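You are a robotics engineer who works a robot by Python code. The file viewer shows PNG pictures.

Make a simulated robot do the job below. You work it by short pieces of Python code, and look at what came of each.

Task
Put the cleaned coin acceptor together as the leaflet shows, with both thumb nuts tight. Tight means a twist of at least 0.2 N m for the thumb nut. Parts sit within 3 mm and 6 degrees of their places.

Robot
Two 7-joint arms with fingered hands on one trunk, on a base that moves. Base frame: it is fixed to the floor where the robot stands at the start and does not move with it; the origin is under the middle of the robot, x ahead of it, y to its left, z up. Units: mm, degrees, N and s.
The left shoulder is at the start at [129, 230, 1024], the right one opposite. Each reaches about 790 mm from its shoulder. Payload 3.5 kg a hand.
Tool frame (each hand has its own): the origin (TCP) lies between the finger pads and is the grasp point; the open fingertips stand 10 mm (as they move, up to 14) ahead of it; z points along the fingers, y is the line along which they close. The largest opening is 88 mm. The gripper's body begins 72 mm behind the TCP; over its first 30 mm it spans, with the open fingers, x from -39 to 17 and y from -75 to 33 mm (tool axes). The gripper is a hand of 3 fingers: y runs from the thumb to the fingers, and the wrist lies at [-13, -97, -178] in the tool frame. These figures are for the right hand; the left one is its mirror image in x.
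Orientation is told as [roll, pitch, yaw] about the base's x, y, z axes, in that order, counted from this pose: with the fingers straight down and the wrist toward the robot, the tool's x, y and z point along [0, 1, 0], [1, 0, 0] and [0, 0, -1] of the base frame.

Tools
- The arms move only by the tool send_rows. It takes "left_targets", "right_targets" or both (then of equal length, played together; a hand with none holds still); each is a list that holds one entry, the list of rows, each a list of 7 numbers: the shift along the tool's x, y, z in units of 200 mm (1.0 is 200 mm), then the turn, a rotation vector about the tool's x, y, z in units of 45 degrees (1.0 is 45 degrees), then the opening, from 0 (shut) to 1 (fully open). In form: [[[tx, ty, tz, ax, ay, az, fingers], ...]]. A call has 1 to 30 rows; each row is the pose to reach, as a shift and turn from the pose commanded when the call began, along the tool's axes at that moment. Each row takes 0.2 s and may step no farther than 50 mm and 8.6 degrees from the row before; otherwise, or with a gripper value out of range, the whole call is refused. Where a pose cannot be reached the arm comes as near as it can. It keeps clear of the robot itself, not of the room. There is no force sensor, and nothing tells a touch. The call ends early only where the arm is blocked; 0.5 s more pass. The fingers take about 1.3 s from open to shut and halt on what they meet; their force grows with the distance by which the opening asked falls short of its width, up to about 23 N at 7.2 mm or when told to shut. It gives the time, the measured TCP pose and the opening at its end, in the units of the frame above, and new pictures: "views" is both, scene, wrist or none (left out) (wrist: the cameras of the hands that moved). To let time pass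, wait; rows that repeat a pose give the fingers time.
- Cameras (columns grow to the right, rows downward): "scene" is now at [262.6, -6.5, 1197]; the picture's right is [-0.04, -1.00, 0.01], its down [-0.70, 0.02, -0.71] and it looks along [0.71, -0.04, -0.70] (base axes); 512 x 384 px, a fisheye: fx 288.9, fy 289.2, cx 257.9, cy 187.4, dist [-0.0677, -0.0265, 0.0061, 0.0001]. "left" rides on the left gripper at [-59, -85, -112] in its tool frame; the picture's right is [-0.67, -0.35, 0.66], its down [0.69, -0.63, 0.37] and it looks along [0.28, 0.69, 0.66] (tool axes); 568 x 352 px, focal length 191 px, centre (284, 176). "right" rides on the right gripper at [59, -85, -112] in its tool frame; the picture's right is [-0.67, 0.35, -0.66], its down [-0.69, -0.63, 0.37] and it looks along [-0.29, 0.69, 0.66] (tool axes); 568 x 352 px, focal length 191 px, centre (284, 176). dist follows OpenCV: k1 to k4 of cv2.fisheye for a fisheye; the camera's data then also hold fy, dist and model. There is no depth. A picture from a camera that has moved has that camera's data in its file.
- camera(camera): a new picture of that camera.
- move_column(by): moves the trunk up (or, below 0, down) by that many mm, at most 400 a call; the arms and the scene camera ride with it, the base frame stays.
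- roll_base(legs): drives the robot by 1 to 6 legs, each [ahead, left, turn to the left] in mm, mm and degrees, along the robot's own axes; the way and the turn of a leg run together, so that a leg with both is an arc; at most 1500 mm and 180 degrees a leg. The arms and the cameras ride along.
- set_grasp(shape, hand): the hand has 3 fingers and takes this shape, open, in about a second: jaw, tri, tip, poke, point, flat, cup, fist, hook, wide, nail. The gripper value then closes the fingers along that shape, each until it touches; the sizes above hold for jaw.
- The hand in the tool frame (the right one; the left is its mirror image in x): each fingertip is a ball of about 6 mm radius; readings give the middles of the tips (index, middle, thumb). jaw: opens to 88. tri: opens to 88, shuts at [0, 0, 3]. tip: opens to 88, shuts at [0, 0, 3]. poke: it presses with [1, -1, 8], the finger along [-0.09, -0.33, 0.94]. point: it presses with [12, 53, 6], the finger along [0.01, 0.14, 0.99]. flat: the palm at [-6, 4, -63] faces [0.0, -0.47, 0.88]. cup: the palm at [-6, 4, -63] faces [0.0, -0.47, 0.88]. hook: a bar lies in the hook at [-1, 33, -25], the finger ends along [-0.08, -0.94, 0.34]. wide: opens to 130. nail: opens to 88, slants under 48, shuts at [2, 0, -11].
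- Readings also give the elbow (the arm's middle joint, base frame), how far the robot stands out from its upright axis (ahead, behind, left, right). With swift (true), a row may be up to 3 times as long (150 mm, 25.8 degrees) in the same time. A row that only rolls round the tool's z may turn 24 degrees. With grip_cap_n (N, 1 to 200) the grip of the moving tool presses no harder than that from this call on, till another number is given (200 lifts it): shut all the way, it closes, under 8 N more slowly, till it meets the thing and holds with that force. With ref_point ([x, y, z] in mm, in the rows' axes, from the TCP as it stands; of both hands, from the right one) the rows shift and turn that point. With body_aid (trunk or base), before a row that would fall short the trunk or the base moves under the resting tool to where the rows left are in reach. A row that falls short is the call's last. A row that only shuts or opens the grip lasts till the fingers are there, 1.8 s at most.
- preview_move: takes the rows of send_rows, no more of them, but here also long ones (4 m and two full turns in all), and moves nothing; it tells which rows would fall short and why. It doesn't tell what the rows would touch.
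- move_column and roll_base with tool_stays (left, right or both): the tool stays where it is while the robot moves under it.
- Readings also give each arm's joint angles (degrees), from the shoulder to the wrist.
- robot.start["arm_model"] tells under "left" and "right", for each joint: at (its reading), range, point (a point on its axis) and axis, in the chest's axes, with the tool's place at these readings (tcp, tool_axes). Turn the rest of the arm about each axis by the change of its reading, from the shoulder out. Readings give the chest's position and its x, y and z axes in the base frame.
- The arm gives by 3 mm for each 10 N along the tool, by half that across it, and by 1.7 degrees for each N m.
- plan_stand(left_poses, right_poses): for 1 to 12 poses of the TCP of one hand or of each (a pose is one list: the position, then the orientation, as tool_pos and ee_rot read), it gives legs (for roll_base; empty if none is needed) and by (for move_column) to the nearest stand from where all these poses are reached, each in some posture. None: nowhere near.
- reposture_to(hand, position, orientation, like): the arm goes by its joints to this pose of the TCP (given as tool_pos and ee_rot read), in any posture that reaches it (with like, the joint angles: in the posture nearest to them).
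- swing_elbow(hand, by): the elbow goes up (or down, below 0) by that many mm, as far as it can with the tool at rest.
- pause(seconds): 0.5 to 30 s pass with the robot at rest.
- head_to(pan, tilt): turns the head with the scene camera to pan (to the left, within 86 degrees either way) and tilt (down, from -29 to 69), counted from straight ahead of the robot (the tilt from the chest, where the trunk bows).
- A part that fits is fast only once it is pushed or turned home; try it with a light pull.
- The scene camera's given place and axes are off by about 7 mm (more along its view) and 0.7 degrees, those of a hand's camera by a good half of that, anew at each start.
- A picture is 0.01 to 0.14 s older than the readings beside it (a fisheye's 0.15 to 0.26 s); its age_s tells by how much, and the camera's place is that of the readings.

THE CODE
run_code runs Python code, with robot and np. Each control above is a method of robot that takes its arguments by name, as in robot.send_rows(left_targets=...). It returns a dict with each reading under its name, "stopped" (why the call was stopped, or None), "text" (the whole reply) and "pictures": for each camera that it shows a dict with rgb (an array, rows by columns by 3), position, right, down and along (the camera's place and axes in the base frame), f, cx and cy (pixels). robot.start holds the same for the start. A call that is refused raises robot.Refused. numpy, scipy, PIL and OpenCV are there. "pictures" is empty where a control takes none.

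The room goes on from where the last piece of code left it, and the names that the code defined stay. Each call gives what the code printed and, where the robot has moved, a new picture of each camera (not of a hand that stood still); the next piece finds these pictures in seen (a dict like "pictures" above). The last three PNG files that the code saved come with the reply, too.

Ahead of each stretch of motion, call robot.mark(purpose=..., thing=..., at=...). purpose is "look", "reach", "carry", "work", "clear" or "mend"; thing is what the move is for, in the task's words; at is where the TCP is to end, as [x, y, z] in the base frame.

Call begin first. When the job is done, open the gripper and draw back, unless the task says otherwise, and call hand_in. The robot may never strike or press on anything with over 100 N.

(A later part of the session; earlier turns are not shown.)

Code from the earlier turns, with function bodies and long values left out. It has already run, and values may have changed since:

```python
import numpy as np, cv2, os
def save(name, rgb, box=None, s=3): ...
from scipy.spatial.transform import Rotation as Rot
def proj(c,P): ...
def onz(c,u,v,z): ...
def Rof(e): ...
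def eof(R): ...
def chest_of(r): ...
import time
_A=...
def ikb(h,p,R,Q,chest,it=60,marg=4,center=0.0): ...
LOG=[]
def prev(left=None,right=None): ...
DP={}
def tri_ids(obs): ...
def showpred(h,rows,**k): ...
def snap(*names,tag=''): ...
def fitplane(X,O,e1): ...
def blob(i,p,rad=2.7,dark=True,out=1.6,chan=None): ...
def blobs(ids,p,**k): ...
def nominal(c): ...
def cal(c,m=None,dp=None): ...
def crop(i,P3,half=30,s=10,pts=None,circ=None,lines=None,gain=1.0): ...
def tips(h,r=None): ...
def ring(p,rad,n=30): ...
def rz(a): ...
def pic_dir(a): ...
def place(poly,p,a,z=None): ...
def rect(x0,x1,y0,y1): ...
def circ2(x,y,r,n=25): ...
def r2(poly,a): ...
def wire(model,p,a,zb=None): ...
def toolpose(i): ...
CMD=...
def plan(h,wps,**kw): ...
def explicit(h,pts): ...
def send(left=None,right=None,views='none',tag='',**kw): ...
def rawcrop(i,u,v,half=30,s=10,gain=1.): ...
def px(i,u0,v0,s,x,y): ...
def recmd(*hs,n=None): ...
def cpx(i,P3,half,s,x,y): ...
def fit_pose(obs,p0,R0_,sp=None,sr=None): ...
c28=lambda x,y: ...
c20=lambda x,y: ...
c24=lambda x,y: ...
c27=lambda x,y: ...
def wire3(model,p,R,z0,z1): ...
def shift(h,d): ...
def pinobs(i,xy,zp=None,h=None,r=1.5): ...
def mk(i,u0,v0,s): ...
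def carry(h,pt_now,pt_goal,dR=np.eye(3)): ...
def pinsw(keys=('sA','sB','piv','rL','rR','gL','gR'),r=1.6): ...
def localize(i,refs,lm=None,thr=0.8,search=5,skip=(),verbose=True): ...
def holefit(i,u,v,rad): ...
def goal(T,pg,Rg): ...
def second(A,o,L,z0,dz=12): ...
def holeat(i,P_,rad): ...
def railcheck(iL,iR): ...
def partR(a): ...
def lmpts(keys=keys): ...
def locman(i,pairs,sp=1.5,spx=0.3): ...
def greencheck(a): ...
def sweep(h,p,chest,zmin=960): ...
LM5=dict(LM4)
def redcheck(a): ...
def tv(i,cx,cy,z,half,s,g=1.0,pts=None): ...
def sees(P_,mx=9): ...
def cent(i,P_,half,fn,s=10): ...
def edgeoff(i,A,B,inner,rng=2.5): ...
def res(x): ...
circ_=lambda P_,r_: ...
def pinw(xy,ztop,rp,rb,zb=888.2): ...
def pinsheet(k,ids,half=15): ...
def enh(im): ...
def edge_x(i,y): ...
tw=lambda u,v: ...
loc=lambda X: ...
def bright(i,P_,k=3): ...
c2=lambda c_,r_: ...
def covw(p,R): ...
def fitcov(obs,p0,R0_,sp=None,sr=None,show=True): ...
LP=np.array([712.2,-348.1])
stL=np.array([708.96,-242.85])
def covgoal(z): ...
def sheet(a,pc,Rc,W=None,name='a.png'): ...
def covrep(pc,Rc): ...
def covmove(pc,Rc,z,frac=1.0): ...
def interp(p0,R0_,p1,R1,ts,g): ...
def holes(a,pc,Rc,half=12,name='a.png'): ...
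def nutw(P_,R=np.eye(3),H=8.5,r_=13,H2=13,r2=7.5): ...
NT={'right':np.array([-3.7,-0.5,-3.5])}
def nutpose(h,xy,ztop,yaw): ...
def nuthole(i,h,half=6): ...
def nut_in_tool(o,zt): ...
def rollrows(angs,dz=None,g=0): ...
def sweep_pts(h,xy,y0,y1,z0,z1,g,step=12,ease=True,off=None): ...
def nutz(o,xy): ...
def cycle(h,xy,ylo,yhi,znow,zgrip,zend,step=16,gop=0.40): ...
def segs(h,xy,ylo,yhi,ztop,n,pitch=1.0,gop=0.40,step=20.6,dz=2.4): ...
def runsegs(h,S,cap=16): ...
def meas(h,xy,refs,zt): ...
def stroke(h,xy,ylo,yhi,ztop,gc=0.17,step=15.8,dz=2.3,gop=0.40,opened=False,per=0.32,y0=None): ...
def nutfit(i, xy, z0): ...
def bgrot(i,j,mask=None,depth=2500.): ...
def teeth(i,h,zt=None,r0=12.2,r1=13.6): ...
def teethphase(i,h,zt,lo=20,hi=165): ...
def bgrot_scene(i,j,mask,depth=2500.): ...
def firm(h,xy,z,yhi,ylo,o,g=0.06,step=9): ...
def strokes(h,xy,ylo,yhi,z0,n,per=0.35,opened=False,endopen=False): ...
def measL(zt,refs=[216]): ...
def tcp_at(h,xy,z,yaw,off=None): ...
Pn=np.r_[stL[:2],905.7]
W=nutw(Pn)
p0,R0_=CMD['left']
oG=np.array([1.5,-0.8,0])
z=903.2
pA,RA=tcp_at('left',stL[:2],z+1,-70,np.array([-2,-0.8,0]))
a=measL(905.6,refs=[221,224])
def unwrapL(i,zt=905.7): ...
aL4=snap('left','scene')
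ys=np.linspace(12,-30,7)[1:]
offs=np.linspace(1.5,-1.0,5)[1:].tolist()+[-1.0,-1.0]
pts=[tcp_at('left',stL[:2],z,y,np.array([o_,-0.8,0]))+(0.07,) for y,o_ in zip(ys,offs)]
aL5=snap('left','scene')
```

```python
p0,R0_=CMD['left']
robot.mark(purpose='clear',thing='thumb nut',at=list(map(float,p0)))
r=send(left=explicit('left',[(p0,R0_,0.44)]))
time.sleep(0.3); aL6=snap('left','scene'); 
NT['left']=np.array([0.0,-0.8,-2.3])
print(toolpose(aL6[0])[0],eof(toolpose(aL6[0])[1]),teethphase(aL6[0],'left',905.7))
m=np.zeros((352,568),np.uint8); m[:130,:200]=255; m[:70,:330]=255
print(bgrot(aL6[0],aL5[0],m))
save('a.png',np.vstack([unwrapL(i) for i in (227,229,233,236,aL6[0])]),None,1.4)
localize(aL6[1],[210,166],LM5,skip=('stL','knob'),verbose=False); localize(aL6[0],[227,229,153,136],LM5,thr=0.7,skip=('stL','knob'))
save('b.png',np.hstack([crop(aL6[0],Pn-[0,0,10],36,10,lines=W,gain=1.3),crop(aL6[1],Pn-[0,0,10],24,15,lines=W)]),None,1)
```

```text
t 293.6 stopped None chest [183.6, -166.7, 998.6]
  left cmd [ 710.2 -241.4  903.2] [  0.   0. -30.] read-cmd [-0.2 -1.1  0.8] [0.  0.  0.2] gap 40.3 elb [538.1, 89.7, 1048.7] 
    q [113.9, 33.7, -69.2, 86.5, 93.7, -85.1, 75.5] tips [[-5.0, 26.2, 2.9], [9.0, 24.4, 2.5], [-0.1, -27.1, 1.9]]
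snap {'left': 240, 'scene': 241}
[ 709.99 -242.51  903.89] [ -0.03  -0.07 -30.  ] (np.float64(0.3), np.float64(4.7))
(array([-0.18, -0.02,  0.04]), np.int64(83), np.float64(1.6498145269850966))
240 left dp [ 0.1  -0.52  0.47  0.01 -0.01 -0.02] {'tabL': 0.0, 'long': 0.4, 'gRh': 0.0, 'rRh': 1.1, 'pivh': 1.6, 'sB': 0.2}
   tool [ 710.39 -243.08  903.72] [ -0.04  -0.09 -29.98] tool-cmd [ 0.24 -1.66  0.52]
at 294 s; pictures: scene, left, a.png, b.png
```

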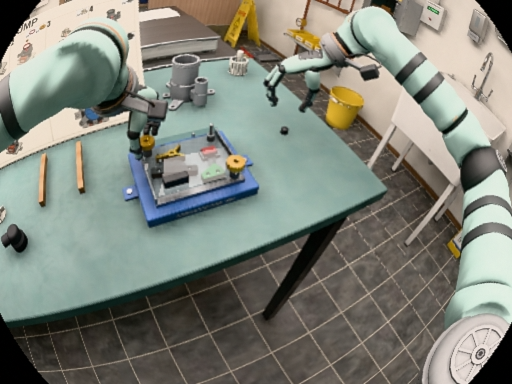

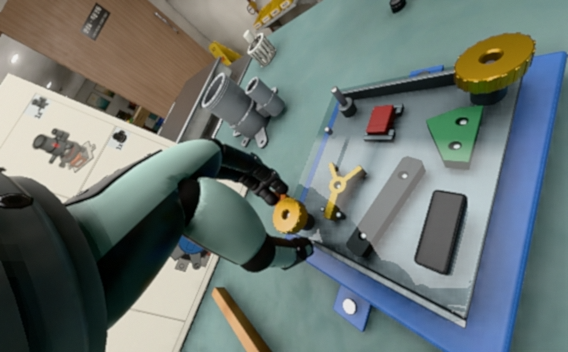

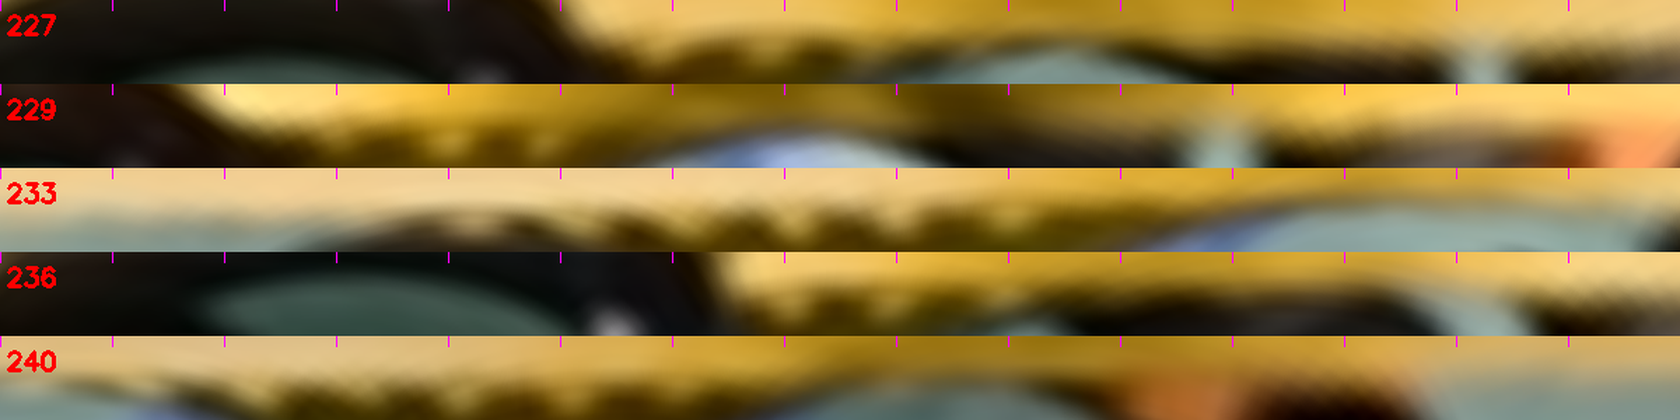

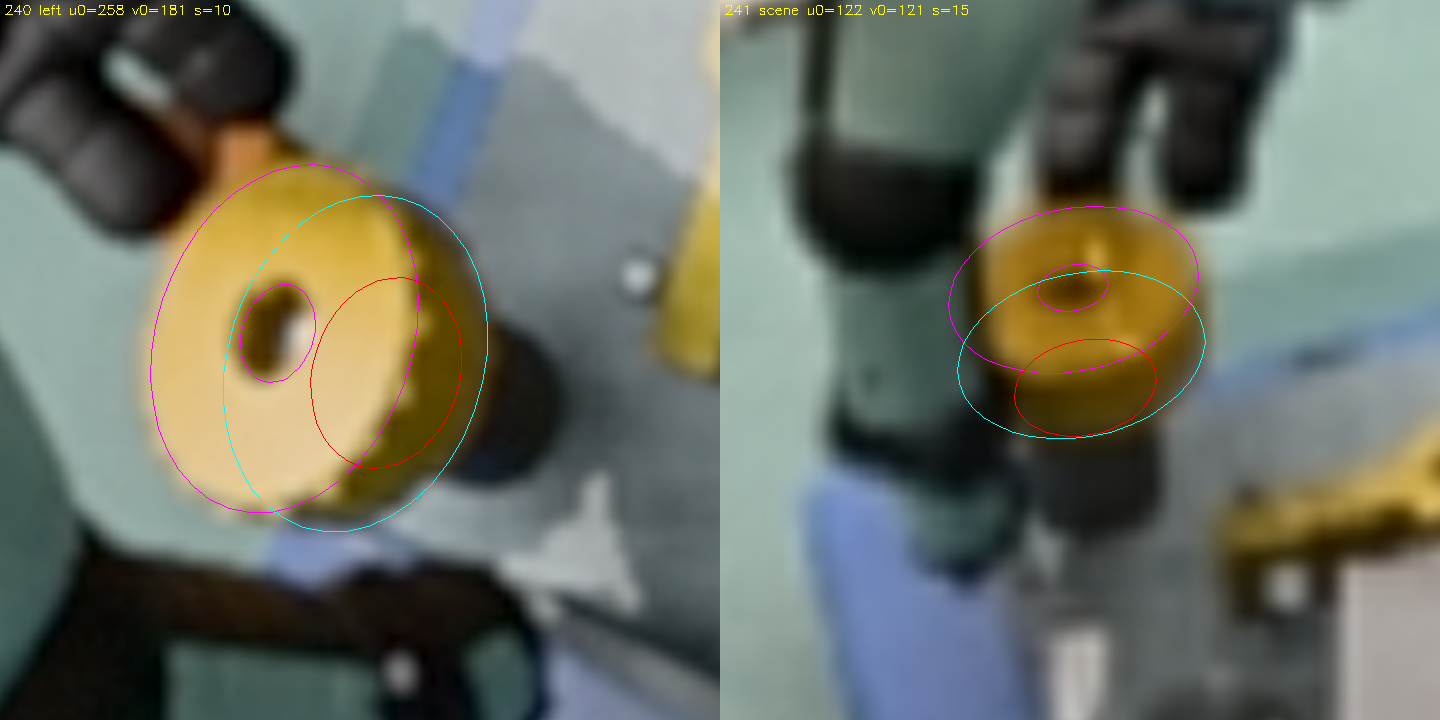

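```python
PL=np.array([535,400,859.6])
L=[]
for i,c in (LOG.items() if isinstance(LOG,dict) else enumerate(LOG)):
    cc=cal(i); d=PL-cc['position']
    if d@cc['along']<=30: continue
    u,v=proj(cc,PL)[0]; H,Wd=c['rgb'].shape[:2]
    if 10<u<Wd-10 and 10<v<H-10: L.append((i,c['name'],round(np.linalg.norm(d)),round(u),round(v),i in DP))
print(L)
```

```text
[(0, 'scene', 590, 38, 217, True), (3, 'scene', 566, 263, 274, True), (4, 'scene', 436, 301, 349, False), (5, 'scene', 437, 301, 348, False), (8, 'scene', 437, 301, 349, True), (9, 'right', 338, 115, 90, True), (10, 'scene', 430, 301, 347, True), (12, 'right', 253, 109, 37, True), (13, 'scene', 427, 300, 347, True), (16, 'scene', 427, 300, 347, True), (20, 'right', 291, 107, 66, True), (34, 'right', 240, 50, 35, False), (65, 'left', 158, 389, 331, False), (67, 'left', 128, 368, 340, False), (157, 'right', 876, 355, 78, True), (160, 'right', 876, 356, 77, True), (163, 'right', 876, 356, 77, True), (179, 'right', 878, 360, 82, True), (208, 'left', 782, 132, 248, False), (211, 'left', 782, 132, 248, False), (212, 'left', 782, 132, 248, False), (214, 'left', 783, 130, 248, False), (221, 'left', 781, 128, 246, True), (224, 'left', 778, 127, 246, True), (233, 'left', 771, 116, 276, True)]
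at 294 s; pictures: none, as the robot has not moved
```

```python
save('a.png',np.vstack([np.hstack([tv(i,535,400,859.6,50,6) for i in (65,67,12)]),np.hstack([tv(i,535,400,859.6,50,6) for i in (34,8,20)])]),None,1)
import os; print([f for f in os.listdir('.') if f.endswith('.png')])
save('b.png',LOG[3]['rgb'],None,2)
```

```text
['a.png', 'c.png', 'b.png']
at 294 s; pictures: a.png, b.png
```

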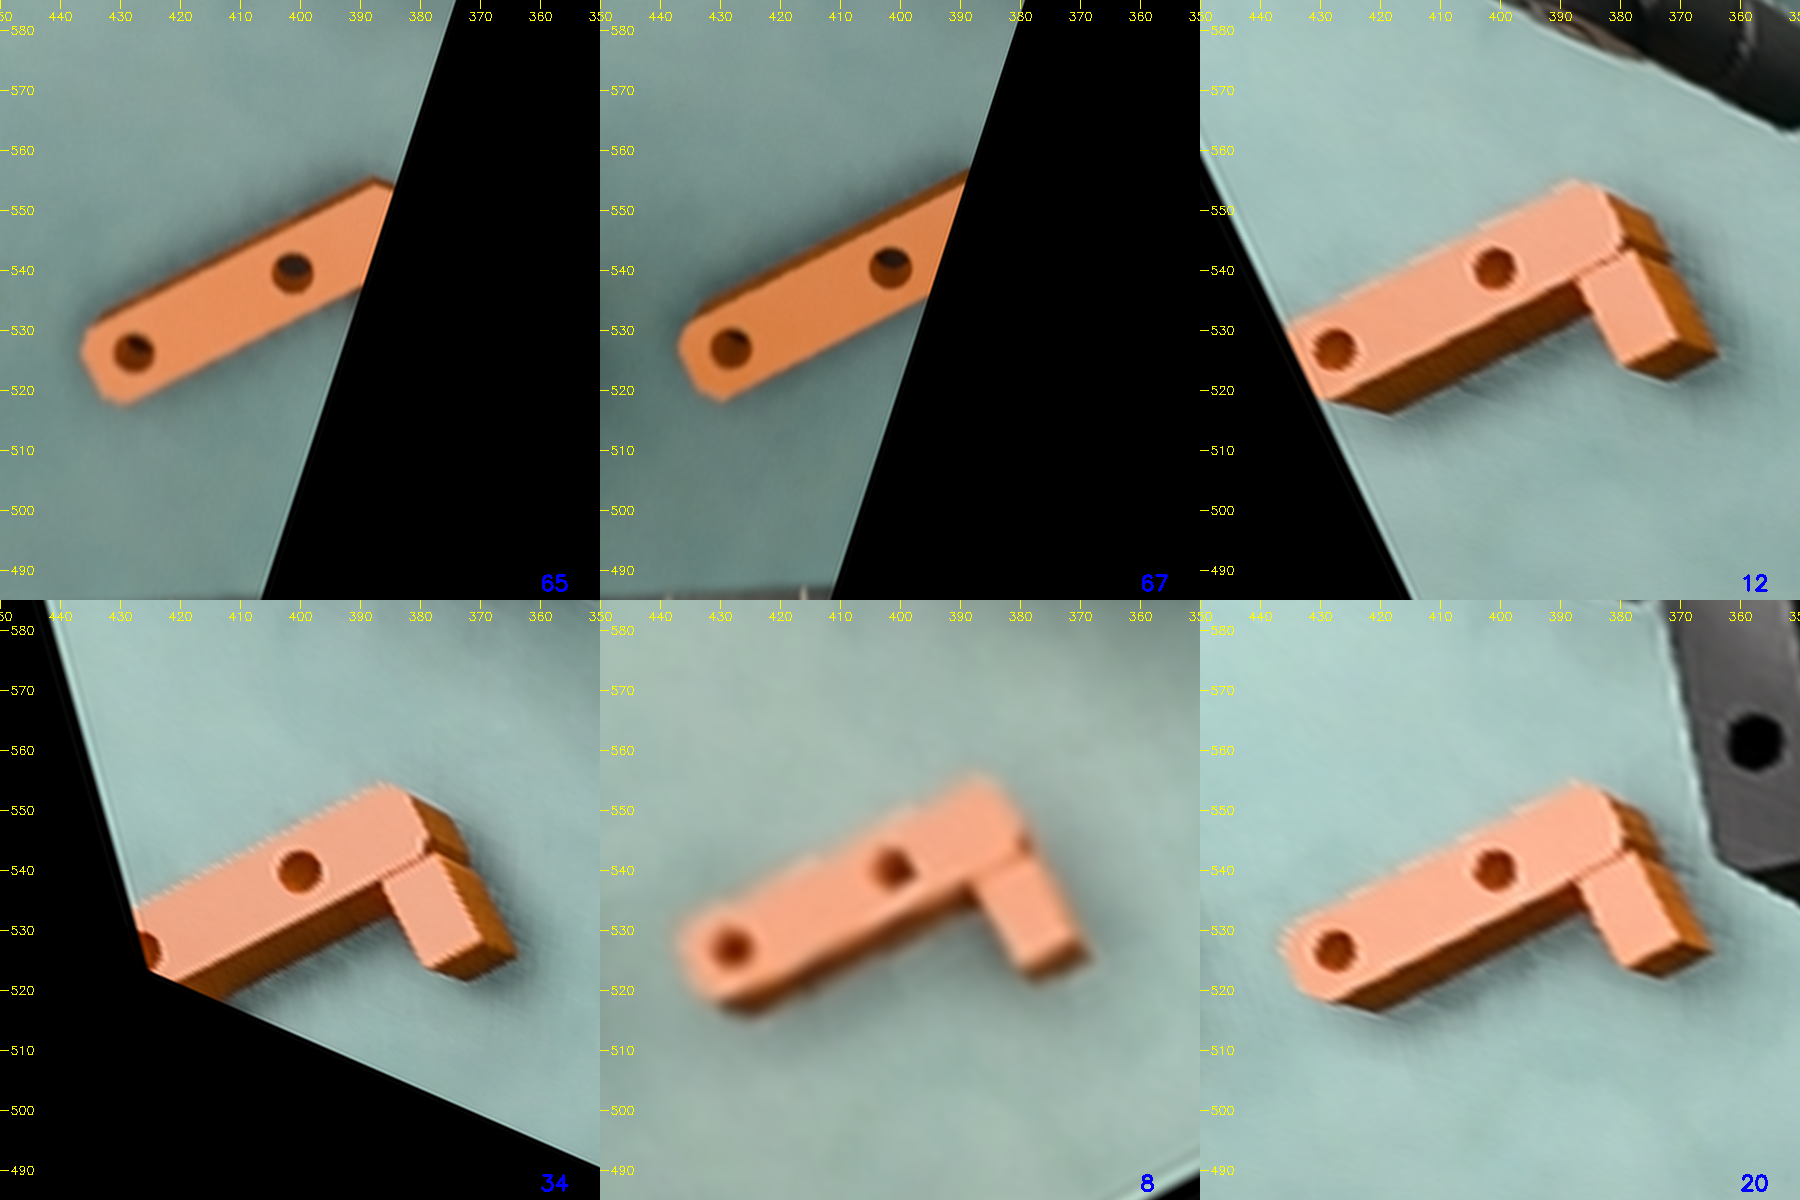

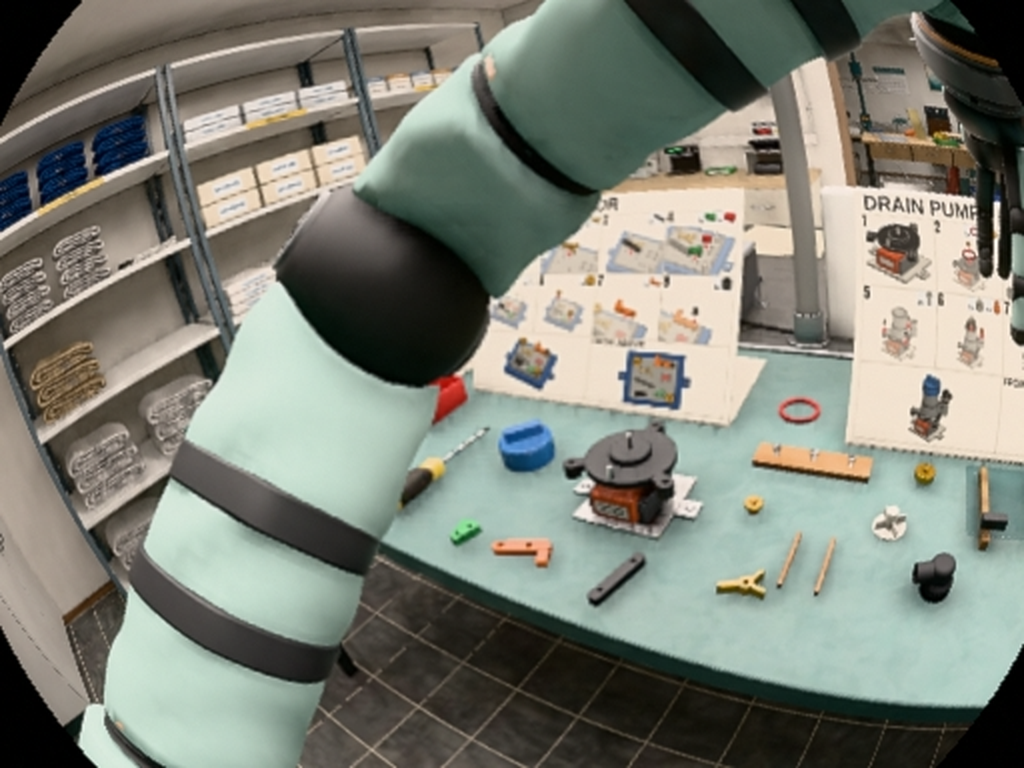

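```python
PM=np.array([690,400,915.])
print(sees(PM,12))
uL=np.array([540.6-527.2,401.4-428.1]); uL/=np.linalg.norm(uL); print(np.degrees(np.arctan2(uL[1],uL[0])))
Ppick=np.r_[np.array([527.2,428.1])+22*uL,860.5]
Pplace=np.r_[LP[0]-1.2,LP[1]+22,901.2]
print(robot.plan_stand(left_poses=[list(Ppick)+[0,0,116.7],list(Pplace)+[0,0,-86.7]]))
```

```text
[(1.61, 12, 'right'), (1.62, 13, 'scene'), (1.62, 16, 'scene'), (1.63, 10, 'scene'), (1.65, 4, 'scene'), (1.65, 8, 'scene'), (1.66, 5, 'scene'), (1.74, 20, 'right'), (1.93, 9, 'right'), (2.17, 3, 'scene'), (2.24, 0, 'scene'), (3.12, 2, 'left')]
-63.34917676197497
{'stopped': None, 'text': 'legs: [[75.0, -75.0, 0.0]]\nby: 0.0', 'legs': [[75.0, -75.0, 0.0]], 'by': 0.0, 'pictures': {}}
at 294 s; pictures: scene
```

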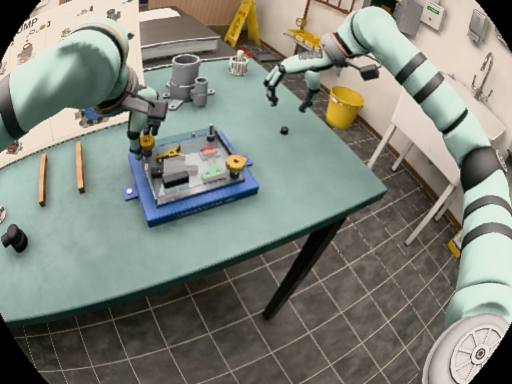

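```python
for P_,y in ((Ppick,116.7),(Pplace,-86.7),(Pplace+[0,0,25],-86.7),(Pplace+[0,0,60],-86.7),(Ppick+[0,0,60],116.7)):
    print(P_,y,robot.plan_stand(left_poses=[list(P_)+[0,0,y]])['text'].replace('\n',' '))
p0,R0_=CMD['left']
rows=plan('left',[(p0+[0,0,40],R0_,0.5),(np.array([620,100,990.]),Rof([0,0,45]),0.8),(Ppick+[0,0,60],Rof([0,0,116.7]),0.85),(Ppick,Rof([0,0,116.7]),0.85)])
print(len(rows)); prev(left=rows[:30]); showpred('left',rows)
save('a.png',np.hstack([crop(i,PM,70,4) for i in (12,13,20)]),None,1)
```

```text
[537.07 408.44 860.5 ] 116.7 legs: [] by: 0.0
[ 711.  -326.1  901.2] -86.7 legs: [[75.0, -75.0, 0.0]] by: 0.0
[ 711.  -326.1  926.2] -86.7 legs: [[75.0, -75.0, 0.0]] by: 0.0
[ 711.  -326.1  961.2] -86.7 legs: [[150.0, 0.0, 0.0]] by: 0.0
[537.07 408.44 920.5 ] 116.7 legs: [] by: 0.0
23
23 rows: left hand would fall short: row 18, 19, 20, 21, 22, 23 (row 18: joint 1, 7 at its end (1 is at the shoulder); short by 8.0 mm and 2.0 degrees; another posture of the arm reaches the last pose; with body_aid the robot looks for a place from which the rows are in reach)
left fingertips at the last pose, as now bent (base frame): [[530.0, 433.0, 857.0], [518.0, 426.0, 857.0], [549.0, 383.0, 858.0]]
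left pred q [ 155.  108. -145.   99.  120. -125.  170.] err 72.7 elbow end [ 288.  353. 1093.] min elbow z 1059
at 294 s; pictures: scene, a.png
```

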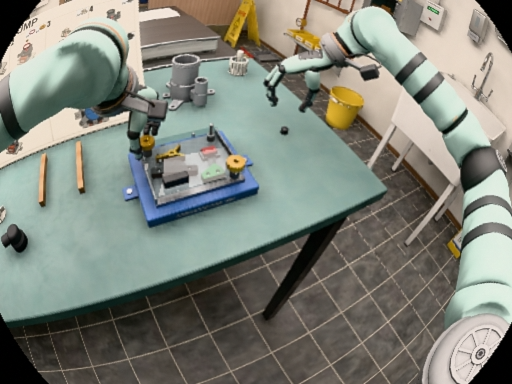

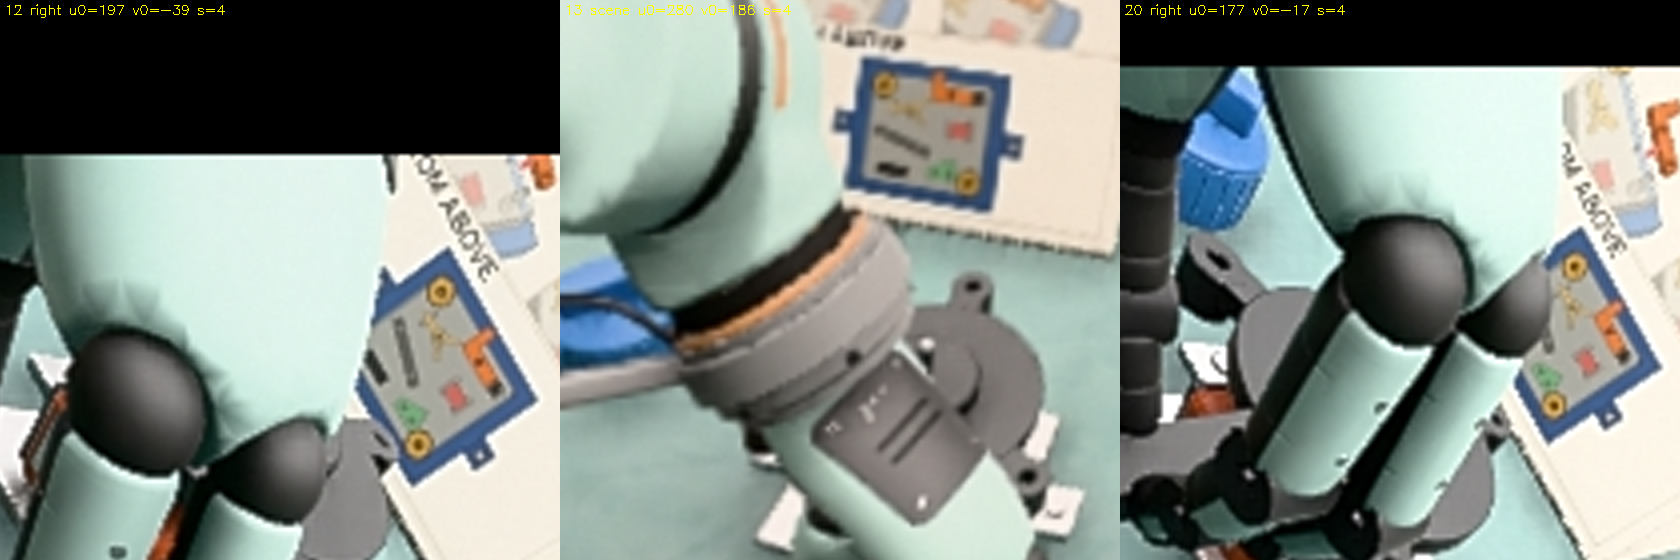

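```python
ch0=chest_of(r); B0=np.array([107.0,-163.8,0.])
def chest_at(dx,dy,th,dz=0):
    Rz_=Rot.from_euler('z',th,degrees=True).as_matrix(); return (B0+[dx,dy,dz]+Rz_@(ch0[0]-B0),Rz_@ch0[1])
def sols(h,P_,yaw,ch,N=150,zmin=950):
    rg=_A[h][3]; rs=np.random.RandomState(0); Q=rg[:,0]+(rg[:,1]-rg[:,0])*rs.rand(N,7)
    Q,e,PP=ikb(h,P_,Rof([0,0,yaw]),Q,ch,it=60,marg=2,center=0.05); ok=(e<1.0)&(PP[:,3,2]>zmin)
    Q=Q[ok]; PP=PP[ok]; m=np.minimum(Q-rg[:,0],rg[:,1]-Q).min(1); out={}
    for q,mm,pp in sorted(zip(Q.tolist(),m,PP[:,3].tolist()),key=lambda x:-x[1]):
        key=(q[4]>0,q[5]>0,q[2]>0)
        if key not in out: out[key]=(round(mm),np.round(q).astype(int).tolist(),np.round(pp).astype(int).tolist())
    return list(out.values())
for st in [(0,0,0),(0,-75,0),(40,-120,0),(0,150,0),(0,0,20),(0,0,-20)]:
    ch=chest_at(*st); print('STAND',st)
    for nm,P_,y in (('pick',Ppick,116.7),('pick',Ppick,-63.3),('place',Pplace+[0,0,20],-86.7),('place',Pplace+[0,0,20],93.3)):
        print('  ',nm,y,sols('left',P_,y,ch))
```

```text
STAND (0, 0, 0)
   pick 116.7 [(35, [116, 12, 104, 102, -94, -69, 51], [541, 30, 1028]), (29, [-5, 118, 12, 97, -134, 119, -90], [292, 340, 1111]), (25, [133, 19, 122, 102, 30, 49, -147], [522, 44, 1118]), (21, [-1, 126, 0, 97, -120, 106, -84], [302, 319, 1144]), (13, [-1, 132, -5, 97, 128, -98, 159], [311, 302, 1163]), (8, [-1, 126, 0, 97, 127, -107, 164], [301, 320, 1142])]
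   pick -63.3 [(52, [1, 93, 25, 69, -90, 112, 63], [248, 376, 1003]), (32, [85, 115, -86, 73, -56, 95, 56], [260, 358, 1086]), (26, [125, 53, 121, 72, 26, 137, -26], [483, 222, 1104]), (25, [126, 54, 122, 72, -53, -135, -103], [481, 223, 1107]), (19, [-6, 128, -25, 68, -145, -92, -88], [305, 321, 1139]), (7, [15, 82, 30, 70, 157, -129, -28], [263, 373, 951])]
   place -86.7 [(39, [128, 16, -90, 43, -63, 71, 119], [521, -20, 1085]), (35, [116, 12, -57, 42, 126, -86, -9], [529, -21, 1036]), (16, [107, -7, 1, 42, 80, -115, -3], [506, -77, 978]), (12, [143, 9, -135, 42, -149, -66, -43], [489, -58, 1131]), (6, [110, -17, 32, 42, 148, 123, 86], [483, -113, 980]), (2, [142, -21, 132, 42, -38, -102, -46], [443, -150, 1076])]
   place 93.3 []
STAND (0, -75, 0)
   pick 116.7 [(47, [106, 24, 98, 88, -83, -78, 51], [542, 33, 996]), (30, [-18, 115, 22, 82, -134, 112, -100], [291, 271, 1096]), (25, [129, 32, 121, 88, 27, 51, -147], [521, 42, 1111]), (23, [-7, 124, 1, 83, 123, -99, 148], [304, 252, 1129]), (22, [-7, 125, 0, 83, -117, 98, -93], [305, 250, 1131]), (19, [-7, 128, -3, 83, 125, -94, 145], [311, 242, 1141])]
   pick -63.3 [(38, [82, 102, -87, 40, -65, 118, 32], [319, 282, 1053]), (18, [111, 70, 129, 39, -40, -146, -81], [429, 224, 1059]), (17, [111, 70, 129, 39, 23, 147, -19], [429, 224, 1059]), (7, [107, 100, -122, 39, -157, -116, -73], [328, 276, 1067]), (4, [41, 86, 10, 38, 160, -146, -36], [321, 287, 980])]
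   place -86.7 [(48, [108, 26, -53, 62, -109, 90, 124], [544, -16, 1014]), (44, [105, 23, -45, 61, 120, -96, 0], [544, -24, 997]), (10, [147, 22, -137, 61, -150, -59, -54], [488, -73, 1173]), (5, [149, 20, -142, 61, 5, 60, 91], [483, -84, 1177]), (2, [147, -21, 136, 61, 72, 111, 52], [431, -230, 1094]), (2, [147, -21, 136, 61, -36, -111, -56], [431, -230, 1094])]
   place 93.3 []
STAND (40, -120, 0)
   pick 116.7 [(54, [96, 31, 91, 86, -67, -86, 46], [567, 40, 960]), (30, [40, 117, -42, 85, -129, 102, -101], [304, 229, 1108]), (29, [50, 116, -50, 85, 114, -104, 143], [302, 232, 1103]), (25, [-39, 105, 49, 80, 110, -115, 147], [293, 244, 1069]), (23, [131, 42, 122, 86, 24, 45, -149], [543, 44, 1126]), (19, [-45, 106, 53, 79, -145, 114, -109], [293, 243, 1071])]
   pick -63.3 []
   place -86.7 [(45, [95, 29, -36, 82, 119, -106, 13], [579, -21, 957]), (42, [97, 32, -41, 82, -122, 101, 129], [580, -12, 970]), (9, [154, 32, -138, 82, -153, -49, -61], [506, -72, 1214]), (7, [155, 31, -140, 82, 5, 50, 91], [503, -78, 1216])]
   place 93.3 [(23, [144, 3, -123, 42, -104, 141, -92], [513, -211, 1126])]
STAND (0, 150, 0)
   pick 116.7 [(24, [138, 96, -123, 119, -140, 136, -73], [346, 479, 1117]), (21, [138, 96, -123, 120, 143, -137, -150], [346, 479, 1117]), (21, [-34, 126, 50, 112, -132, 132, -73], [338, 465, 1122]), (18, [-40, 125, 57, 112, 146, -136, -153], [337, 469, 1114]), (15, [141, -8, 127, 119, 30, 57, -139], [476, 54, 1109]), (10, [132, -13, 116, 120, -106, -67, 66], [484, 43, 1061])]
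   pick -63.3 [(40, [-24, 94, 46, 104, -76, 83, 98], [219, 525, 1028]), (28, [132, 25, 117, 109, -46, -136, -112], [522, 226, 1121]), (27, [132, 25, 117, 109, 31, 137, -34], [523, 225, 1120]), (25, [93, 122, -85, 109, -57, 70, 90], [224, 505, 1098]), (17, [-3, 85, 36, 105, 147, -96, -22], [227, 527, 972]), (9, [125, 123, -112, 109, 155, -75, -44], [219, 512, 1069]), (3, [11, 144, -34, 106, -148, -62, -95], [289, 417, 1209])]
   place -86.7 []
   place 93.3 []
STAND (0, 0, 20)
   pick 116.7 [(30, [128, 70, -117, 86, -131, 117, -88], [295, 342, 1120]), (19, [133, -4, 125, 86, 25, 67, -140], [446, 60, 1079]), (14, [124, -9, 110, 86, -101, -77, 73], [453, 54, 1034]), (5, [134, 68, -126, 85, 128, -110, 167], [299, 331, 1136])]
   pick -63.3 [(60, [102, 81, -86, 62, -68, 98, 65], [242, 386, 1053]), (23, [123, 27, 124, 62, 37, 141, -14], [420, 228, 1074]), (23, [123, 27, 124, 61, -36, -140, -85], [419, 229, 1077]), (16, [72, 66, -18, 61, 148, -128, -27], [259, 381, 951]), (2, [130, 75, -139, 61, -162, -89, -76], [267, 358, 1115])]
   place -86.7 []
   place 93.3 []
STAND (0, 0, -20)
   pick 116.7 [(39, [98, 40, 99, 105, -74, -77, 35], [613, 38, 981]), (29, [141, 53, 114, 105, 21, 32, -143], [562, 61, 1171]), (11, [159, 60, 116, 104, -26, 30, -103], [511, 101, 1220]), (6, [83, 141, -92, 105, -131, 104, -91], [300, 280, 1133]), (6, [85, 141, -93, 105, 115, -106, 156], [298, 282, 1128]), (2, [168, 63, 117, 104, 152, -35, 108], [484, 123, 1233])]
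   pick -63.3 [(32, [138, 88, 110, 63, 15, 131, -23], [491, 225, 1118]), (32, [135, 88, 111, 63, -67, -132, -108], [494, 224, 1115]), (26, [-40, 71, 71, 65, -106, 128, 47], [281, 328, 987]), (18, [11, 129, -90, 66, 0, 110, 3], [417, 248, 1145]), (18, [6, 129, -88, 66, 2, 112, 1], [424, 246, 1144]), (18, [32, 129, -99, 65, -123, -106, -102], [392, 259, 1146])]
   place -86.7 [(50, [92, 42, -36, 82, 114, -101, 18], [613, 3, 965]), (35, [94, 43, -38, 82, -124, 98, 137], [614, 7, 973]), (6, [146, -17, 130, 82, -35, -113, -61], [432, -255, 1104]), (4, [144, -19, 126, 83, 72, 116, 44], [432, -259, 1093]), (2, [153, 41, -145, 82, -159, -43, -53], [533, -40, 1212])]
   place 93.3 [(2, [134, 4, -145, 19, -109, 162, -115], [513, -209, 1077]), (2, [134, 4, -145, 19, -144, -162, -150], [513, -209, 1077]), (2, [133, -8, 136, 19, -37, 162, -129], [498, -225, 1064]), (2, [133, -8, 137, 19, -73, -162, -164], [498, -225, 1064])]
at 294 s; pictures: none, as the robot has not moved
```

```python
p0,R0_=CMD['left']; RP=Rof([0,0,-86.7])
for dz in (0,25,45):
    rows=plan('left',[(p0+[0,0,30],R0_,0.5),(Pplace+[0,0,dz],RP,0.7)]); prev(left=rows); showpred('left',rows)
for via,yv in (((600,120,990.),30),((560,200,980.),40),((520,250,980.),60),((640,100,1000.),0),((560,330,960.),50)):
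    rows=plan('left',[(p0+[0,0,40],R0_,0.5),(np.array(via),Rof([0,0,yv]),0.8),(Ppick+[0,0,60],Rof([0,0,116.7]),0.85),(Ppick,Rof([0,0,116.7]),0.85)])
    prev(left=rows[:30]); showpred('left',rows)
```

```text
10 rows: every row is in reach
left fingertips at the last pose, as now bent (base frame): [[708.0, -353.0, 898.0], [722.0, -351.0, 898.0], [710.0, -300.0, 899.0]]
left pred q [112.  11. -51.  46. 119. -88.  -6.] err 0.0 elbow end [ 532.  -18. 1013.] min elbow z 1012
10 rows: every row is in reach
left fingertips at the last pose, as now bent (base frame): [[708.0, -353.0, 923.0], [721.0, -351.0, 923.0], [709.0, -300.0, 924.0]]
left pred q [115.  11. -50.  43. 121. -90.  -6.] err 0.0 elbow end [ 530.  -23. 1029.] min elbow z 1026
10 rows: every row is in reach
left fingertips at the last pose, as now bent (base frame): [[708.0, -353.0, 943.0], [721.0, -351.0, 943.0], [709.0, -300.0, 944.0]]
left pred q [117.  11. -49.  41. 122. -92.  -5.] err 0.0 elbow end [ 526.  -29. 1042.] min elbow z 1036
25 rows: left hand would fall short: row 20, 21, 22, 23, 24, 25 (row 20: joint 1, 7 at its end (1 is at the shoulder); short by 5.0 mm and 2.0 degrees; another posture of the arm reaches the last pose; with body_aid the robot looks for a place from which the rows are in reach)
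left fingertips at the last pose, as now bent (base frame): [[530.0, 433.0, 857.0], [518.0, 426.0, 857.0], [549.0, 383.0, 858.0]]
left pred q [   2.  119.    4.   99.  126. -117.  170.] err 8.7 elbow end [ 289.  339. 1116.] min elbow z 1059
25 rows: every row is in reach
left fingertips at the last pose, as now bent (base frame): [[530.0, 433.0, 857.0], [518.0, 426.0, 857.0], [549.0, 383.0, 858.0]]
left pred q [   2.  119.    4.   99.  126. -118.  170.] err 0.5 elbow end [ 289.  339. 1115.] min elbow z 1059
24 rows: every row is in reach
left fingertips at the last pose, as now bent (base frame): [[530.0, 433.0, 857.0], [518.0, 426.0, 857.0], [549.0, 383.0, 858.0]]
left pred q [   2.  119.    4.   99.  126. -118.  170.] err 0.0 elbow end [ 289.  339. 1115.] min elbow z 1059
28 rows: left hand would fall short: row 24, 25, 26, 27, 28 (row 24: joint 7 at its end (1 is at the shoulder); short by 10.0 mm and 4.0 degrees; another posture of the arm reaches the last pose; with body_aid the robot looks for a place from which the rows are in reach)
left fingertips at the last pose, as now bent (base frame): [[530.0, 433.0, 857.0], [518.0, 426.0, 857.0], [549.0, 383.0, 858.0]]
left pred q [   2.  119.    4.   99.  126. -117.  170.] err 3.9 elbow end [ 289.  339. 1116.] min elbow z 1059
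27 rows: every row is in reach
left fingertips at the last pose, as now bent (base frame): [[530.0, 433.0, 857.0], [518.0, 426.0, 857.0], [549.0, 383.0, 858.0]]
left pred q [   2.  119.    4.   99.  126. -117.  170.] err 0.2 elbow end [ 289.  339. 1116.] min elbow z 1059
at 294 s; pictures: scene
```

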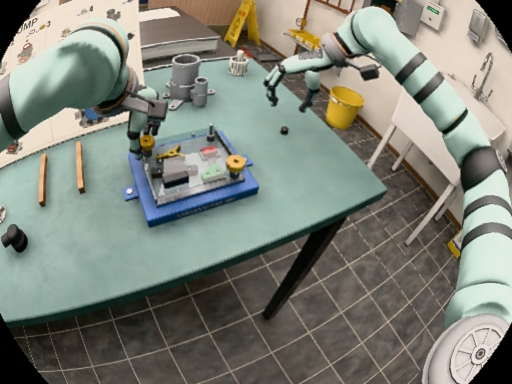

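```python
print(tri_ids([(20,199.5,48),(3,286,233.5)]))
X=tri_ids([(20,199.5,48),(3,286,233.5)])[0]
save('a.png',np.hstack([tv(i,680,400,X[2],110,3,pts=[[628,359,0],[647,358,0]]) for i in (3,8,20)]),None,1)
```

```text
(array([605.54, 383.24, 917.12]), [array([-1. ,  1.6]), array([-0.2, -1. ])])
at 294 s; pictures: a.png
```

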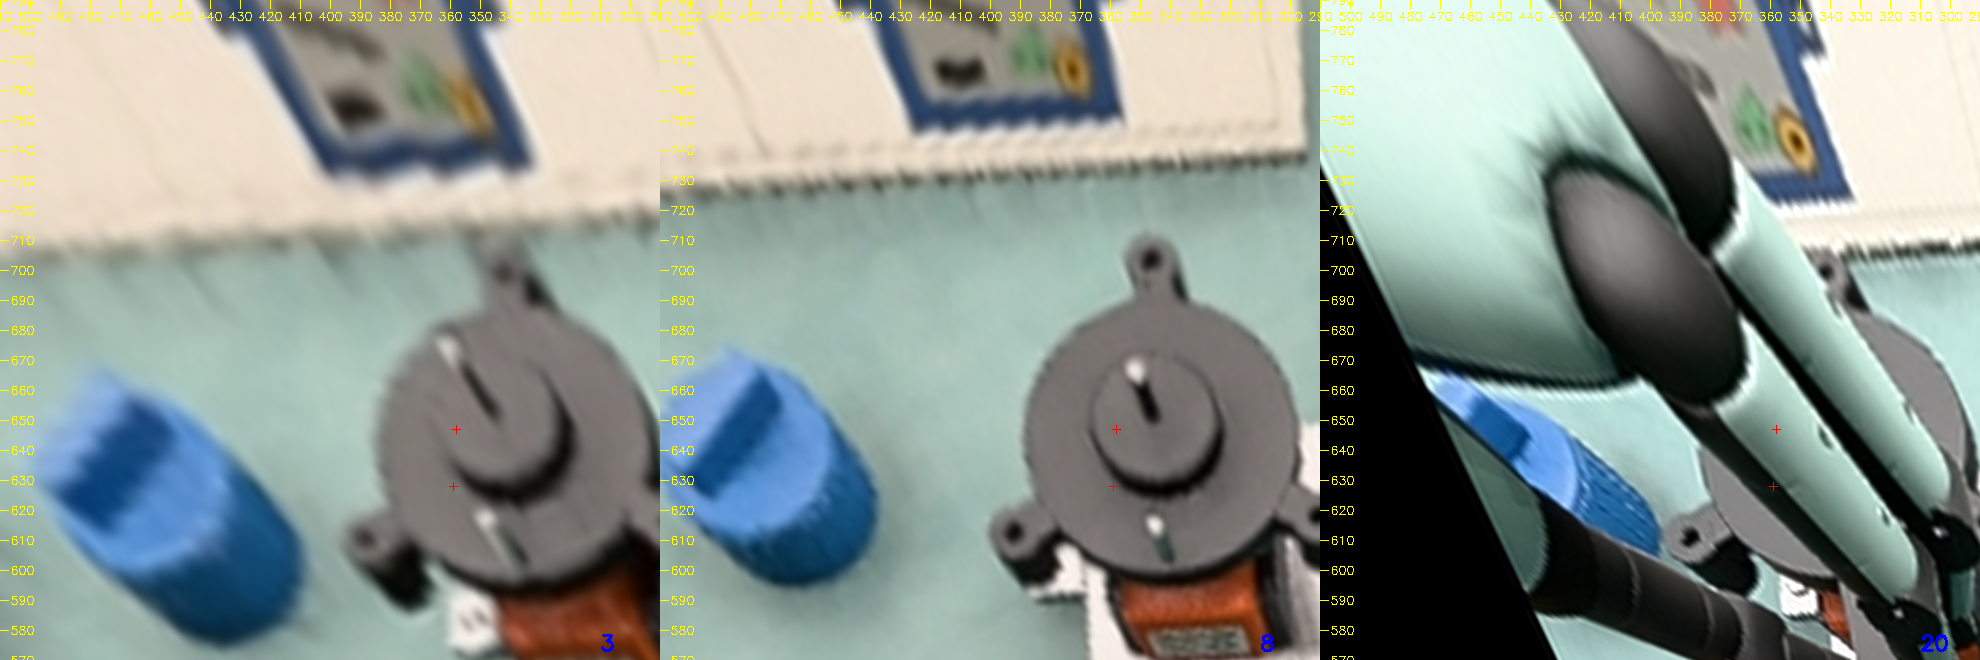

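```python
def tv2px(i,cx,cy,z,half,s,u,v):
    P_=np.array([cx+half-v/s,cy+half-u/s,z]); return (i,)+tuple(proj(cal(i),P_)[0])
zz=X[2]
print(tri_ids([tv2px(3,680,400,zz,110,3,447,345),tv2px(8,680,400,zz,110,3,1135-660,370)]))
print(tri_ids([tv2px(3,680,400,zz,110,3,486,518),tv2px(8,680,400,zz,110,3,1155-660,524)]))
print(tri_ids([tv2px(3,680,400,zz,110,3,364,540),tv2px(8,680,400,zz,110,3,1014-660,533),tv2px(20,680,400,zz,110,3,1690-1320,537)]))
def boxw(c,ctr,hs):
    A=np.c_[c['right'],c['down'],c['along']]; V=np.array([[a,b,d] for a in(-1,1) for b in(-1,1) for d in(-1,1)])*hs+ctr; V=c['position']+V@A.T
    return [V[[0,1,3,2,0,4,5,7,6,4]],V[[1,5]],V[[3,7]],V[[2,6]]]
ims=[]
for il,isn in ((227,228),(229,230),(231,232),(240,241),(218,219),(236,237)):
    c=cal(il); ims.append(crop(isn,c['position'],30,9,lines=boxw(c,np.array([0,0,-12]),np.array([20,10,12])),pts=[c['position']]))
save('a.png',np.vstack([np.hstack(ims[:3]),np.hstack(ims[3:])]),None,1)
```

```text
(array([651.29, 345.13, 934.22]), [array([-0.3,  0.2]), array([ 0.3, -0.3])])
(array([610.97, 343.07, 922.68]), [array([ 0., -0.]), array([-0.,  0.])])
(array([618.23, 395.82, 909.66]), [array([0.1, 0.1]), array([-0. , -0.1]), array([-0.1, -0.2])])
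at 294 s; pictures: a.png
```

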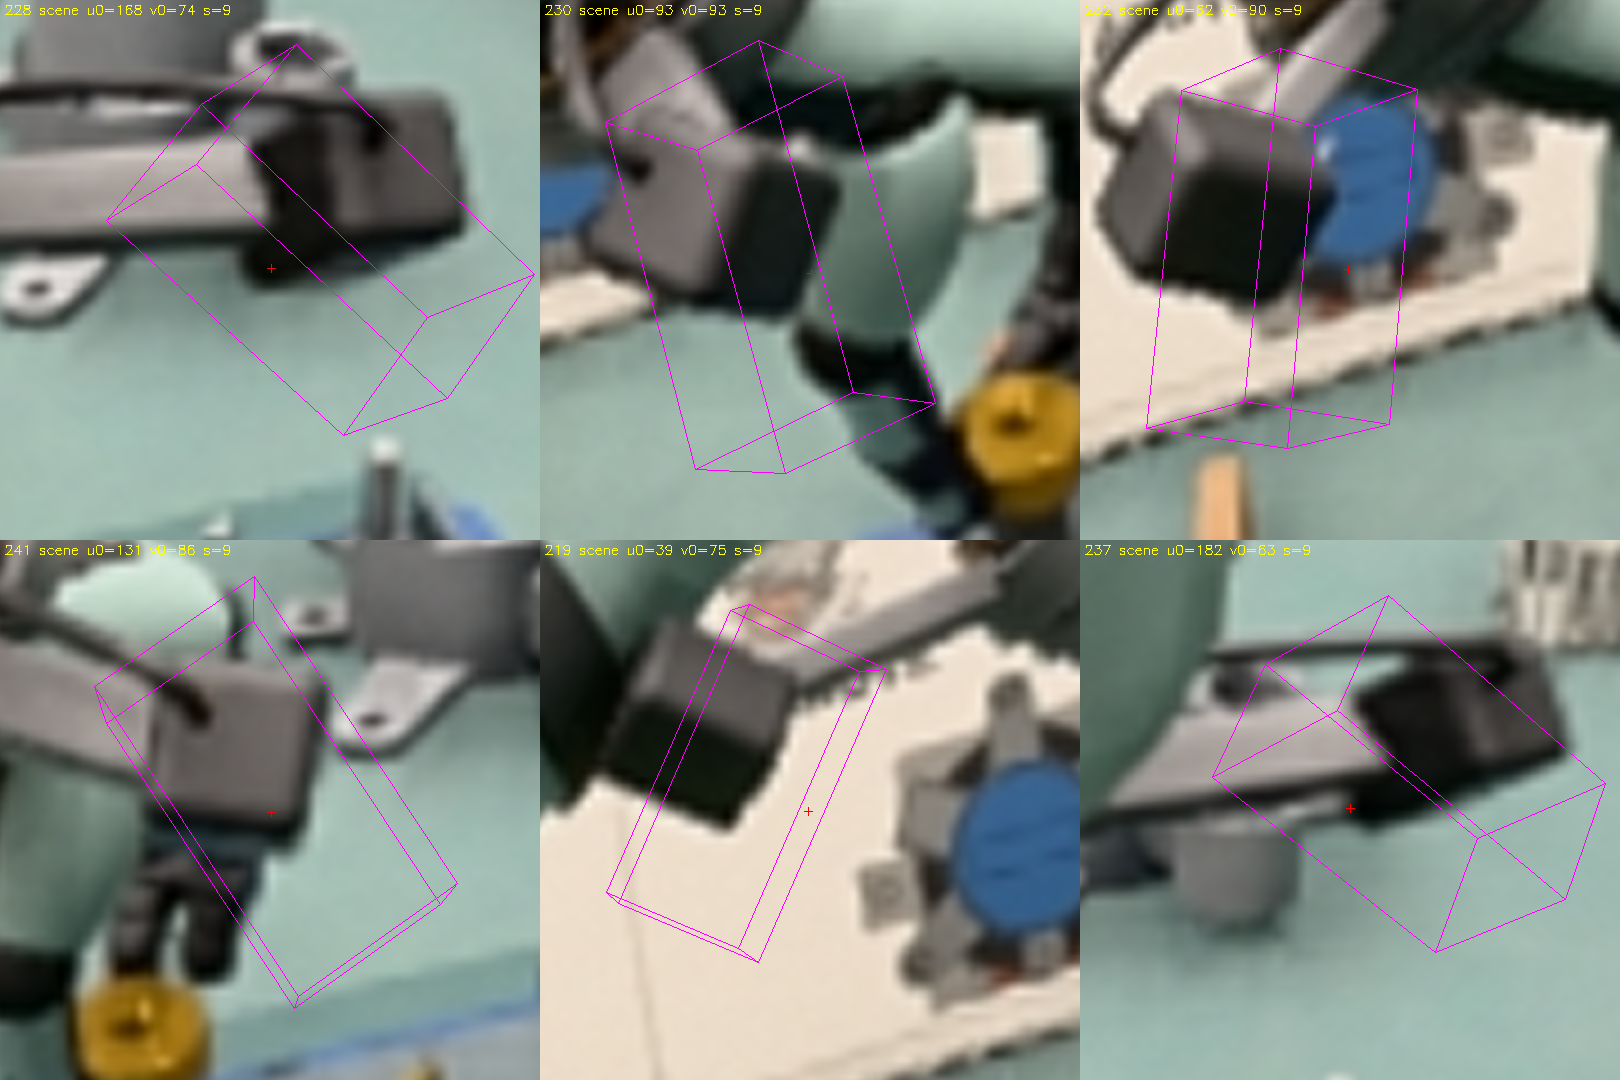

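```python
LVP=np.array([527.0,427.7]); LVM=np.array([540.4,401.1])
def levgrasp(P1,P2,z):
    u=(P2-P1)/np.linalg.norm(P2-P1); yaw=np.degrees(np.arctan2(-u[1],-u[0]))-2.37; R=Rof([0,0,yaw])
    return np.r_[P1-(R@[1.65,22.0,0])[:2],z],R
pg,Rg=levgrasp(LVP,LVM,860.5); print(pg,eof(Rg))
p0,R0_=CMD['left']
rows=plan('left',[(p0+[0,0,40],R0_,0.5,25),(np.array([520,250,980.]),Rof([0,0,60]),0.8),(pg+[0,0,70],Rg,0.86),(pg+[0,0,28],Rg,0.86,25)])
t_=prev(left=rows); showpred('left',rows)
if 'every row' in t_:
    robot.mark(purpose='reach',thing='orange lever',at=list(map(float,pg+[0,0,28])))
    r=send(left=rows,grip_cap_n=200); time.sleep(0.3); a=snap('left')
    save('a.png',np.hstack([tv(a[0],535,400,859.6,50,8,pts=[np.r_[LVP,0],np.r_[LVM,0]]),crop(a[0],np.r_[LVM,859.6],50,8)]),None,1)
```

```text
[537.58 408.34 860.5 ] [  0.     0.   114.37]
25 rows: every row is in reach
left fingertips at the last pose, as now bent (base frame): [[531.0, 433.0, 885.0], [519.0, 426.0, 885.0], [548.0, 383.0, 886.0]]
left pred q [  17.  117.   -4.   99.  129. -125.  170.] err 0.0 elbow end [ 279.  344. 1112.] min elbow z 1054
t 299.9 stopped None chest [181.9, -162.8, 999.5]
  left cmd [537.6 408.3 888.5] [  0.    0.  114.4] read-cmd [-0.1 -1.6  1.6] [-0.14 -0.17  0.13] gap 73.0 elb [280.2, 345.5, 1106.2] 
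    q [11.8, 115.5, 2.6, 98.7, 129.7, -128.2, 171.7] tips [[-5.9, 44.0, 3.2], [8.4, 42.9, 2.5], [0.1, -45.3, 1.1]]
snap {'left': 242}
at 300 s; pictures: scene, left, a.png
```

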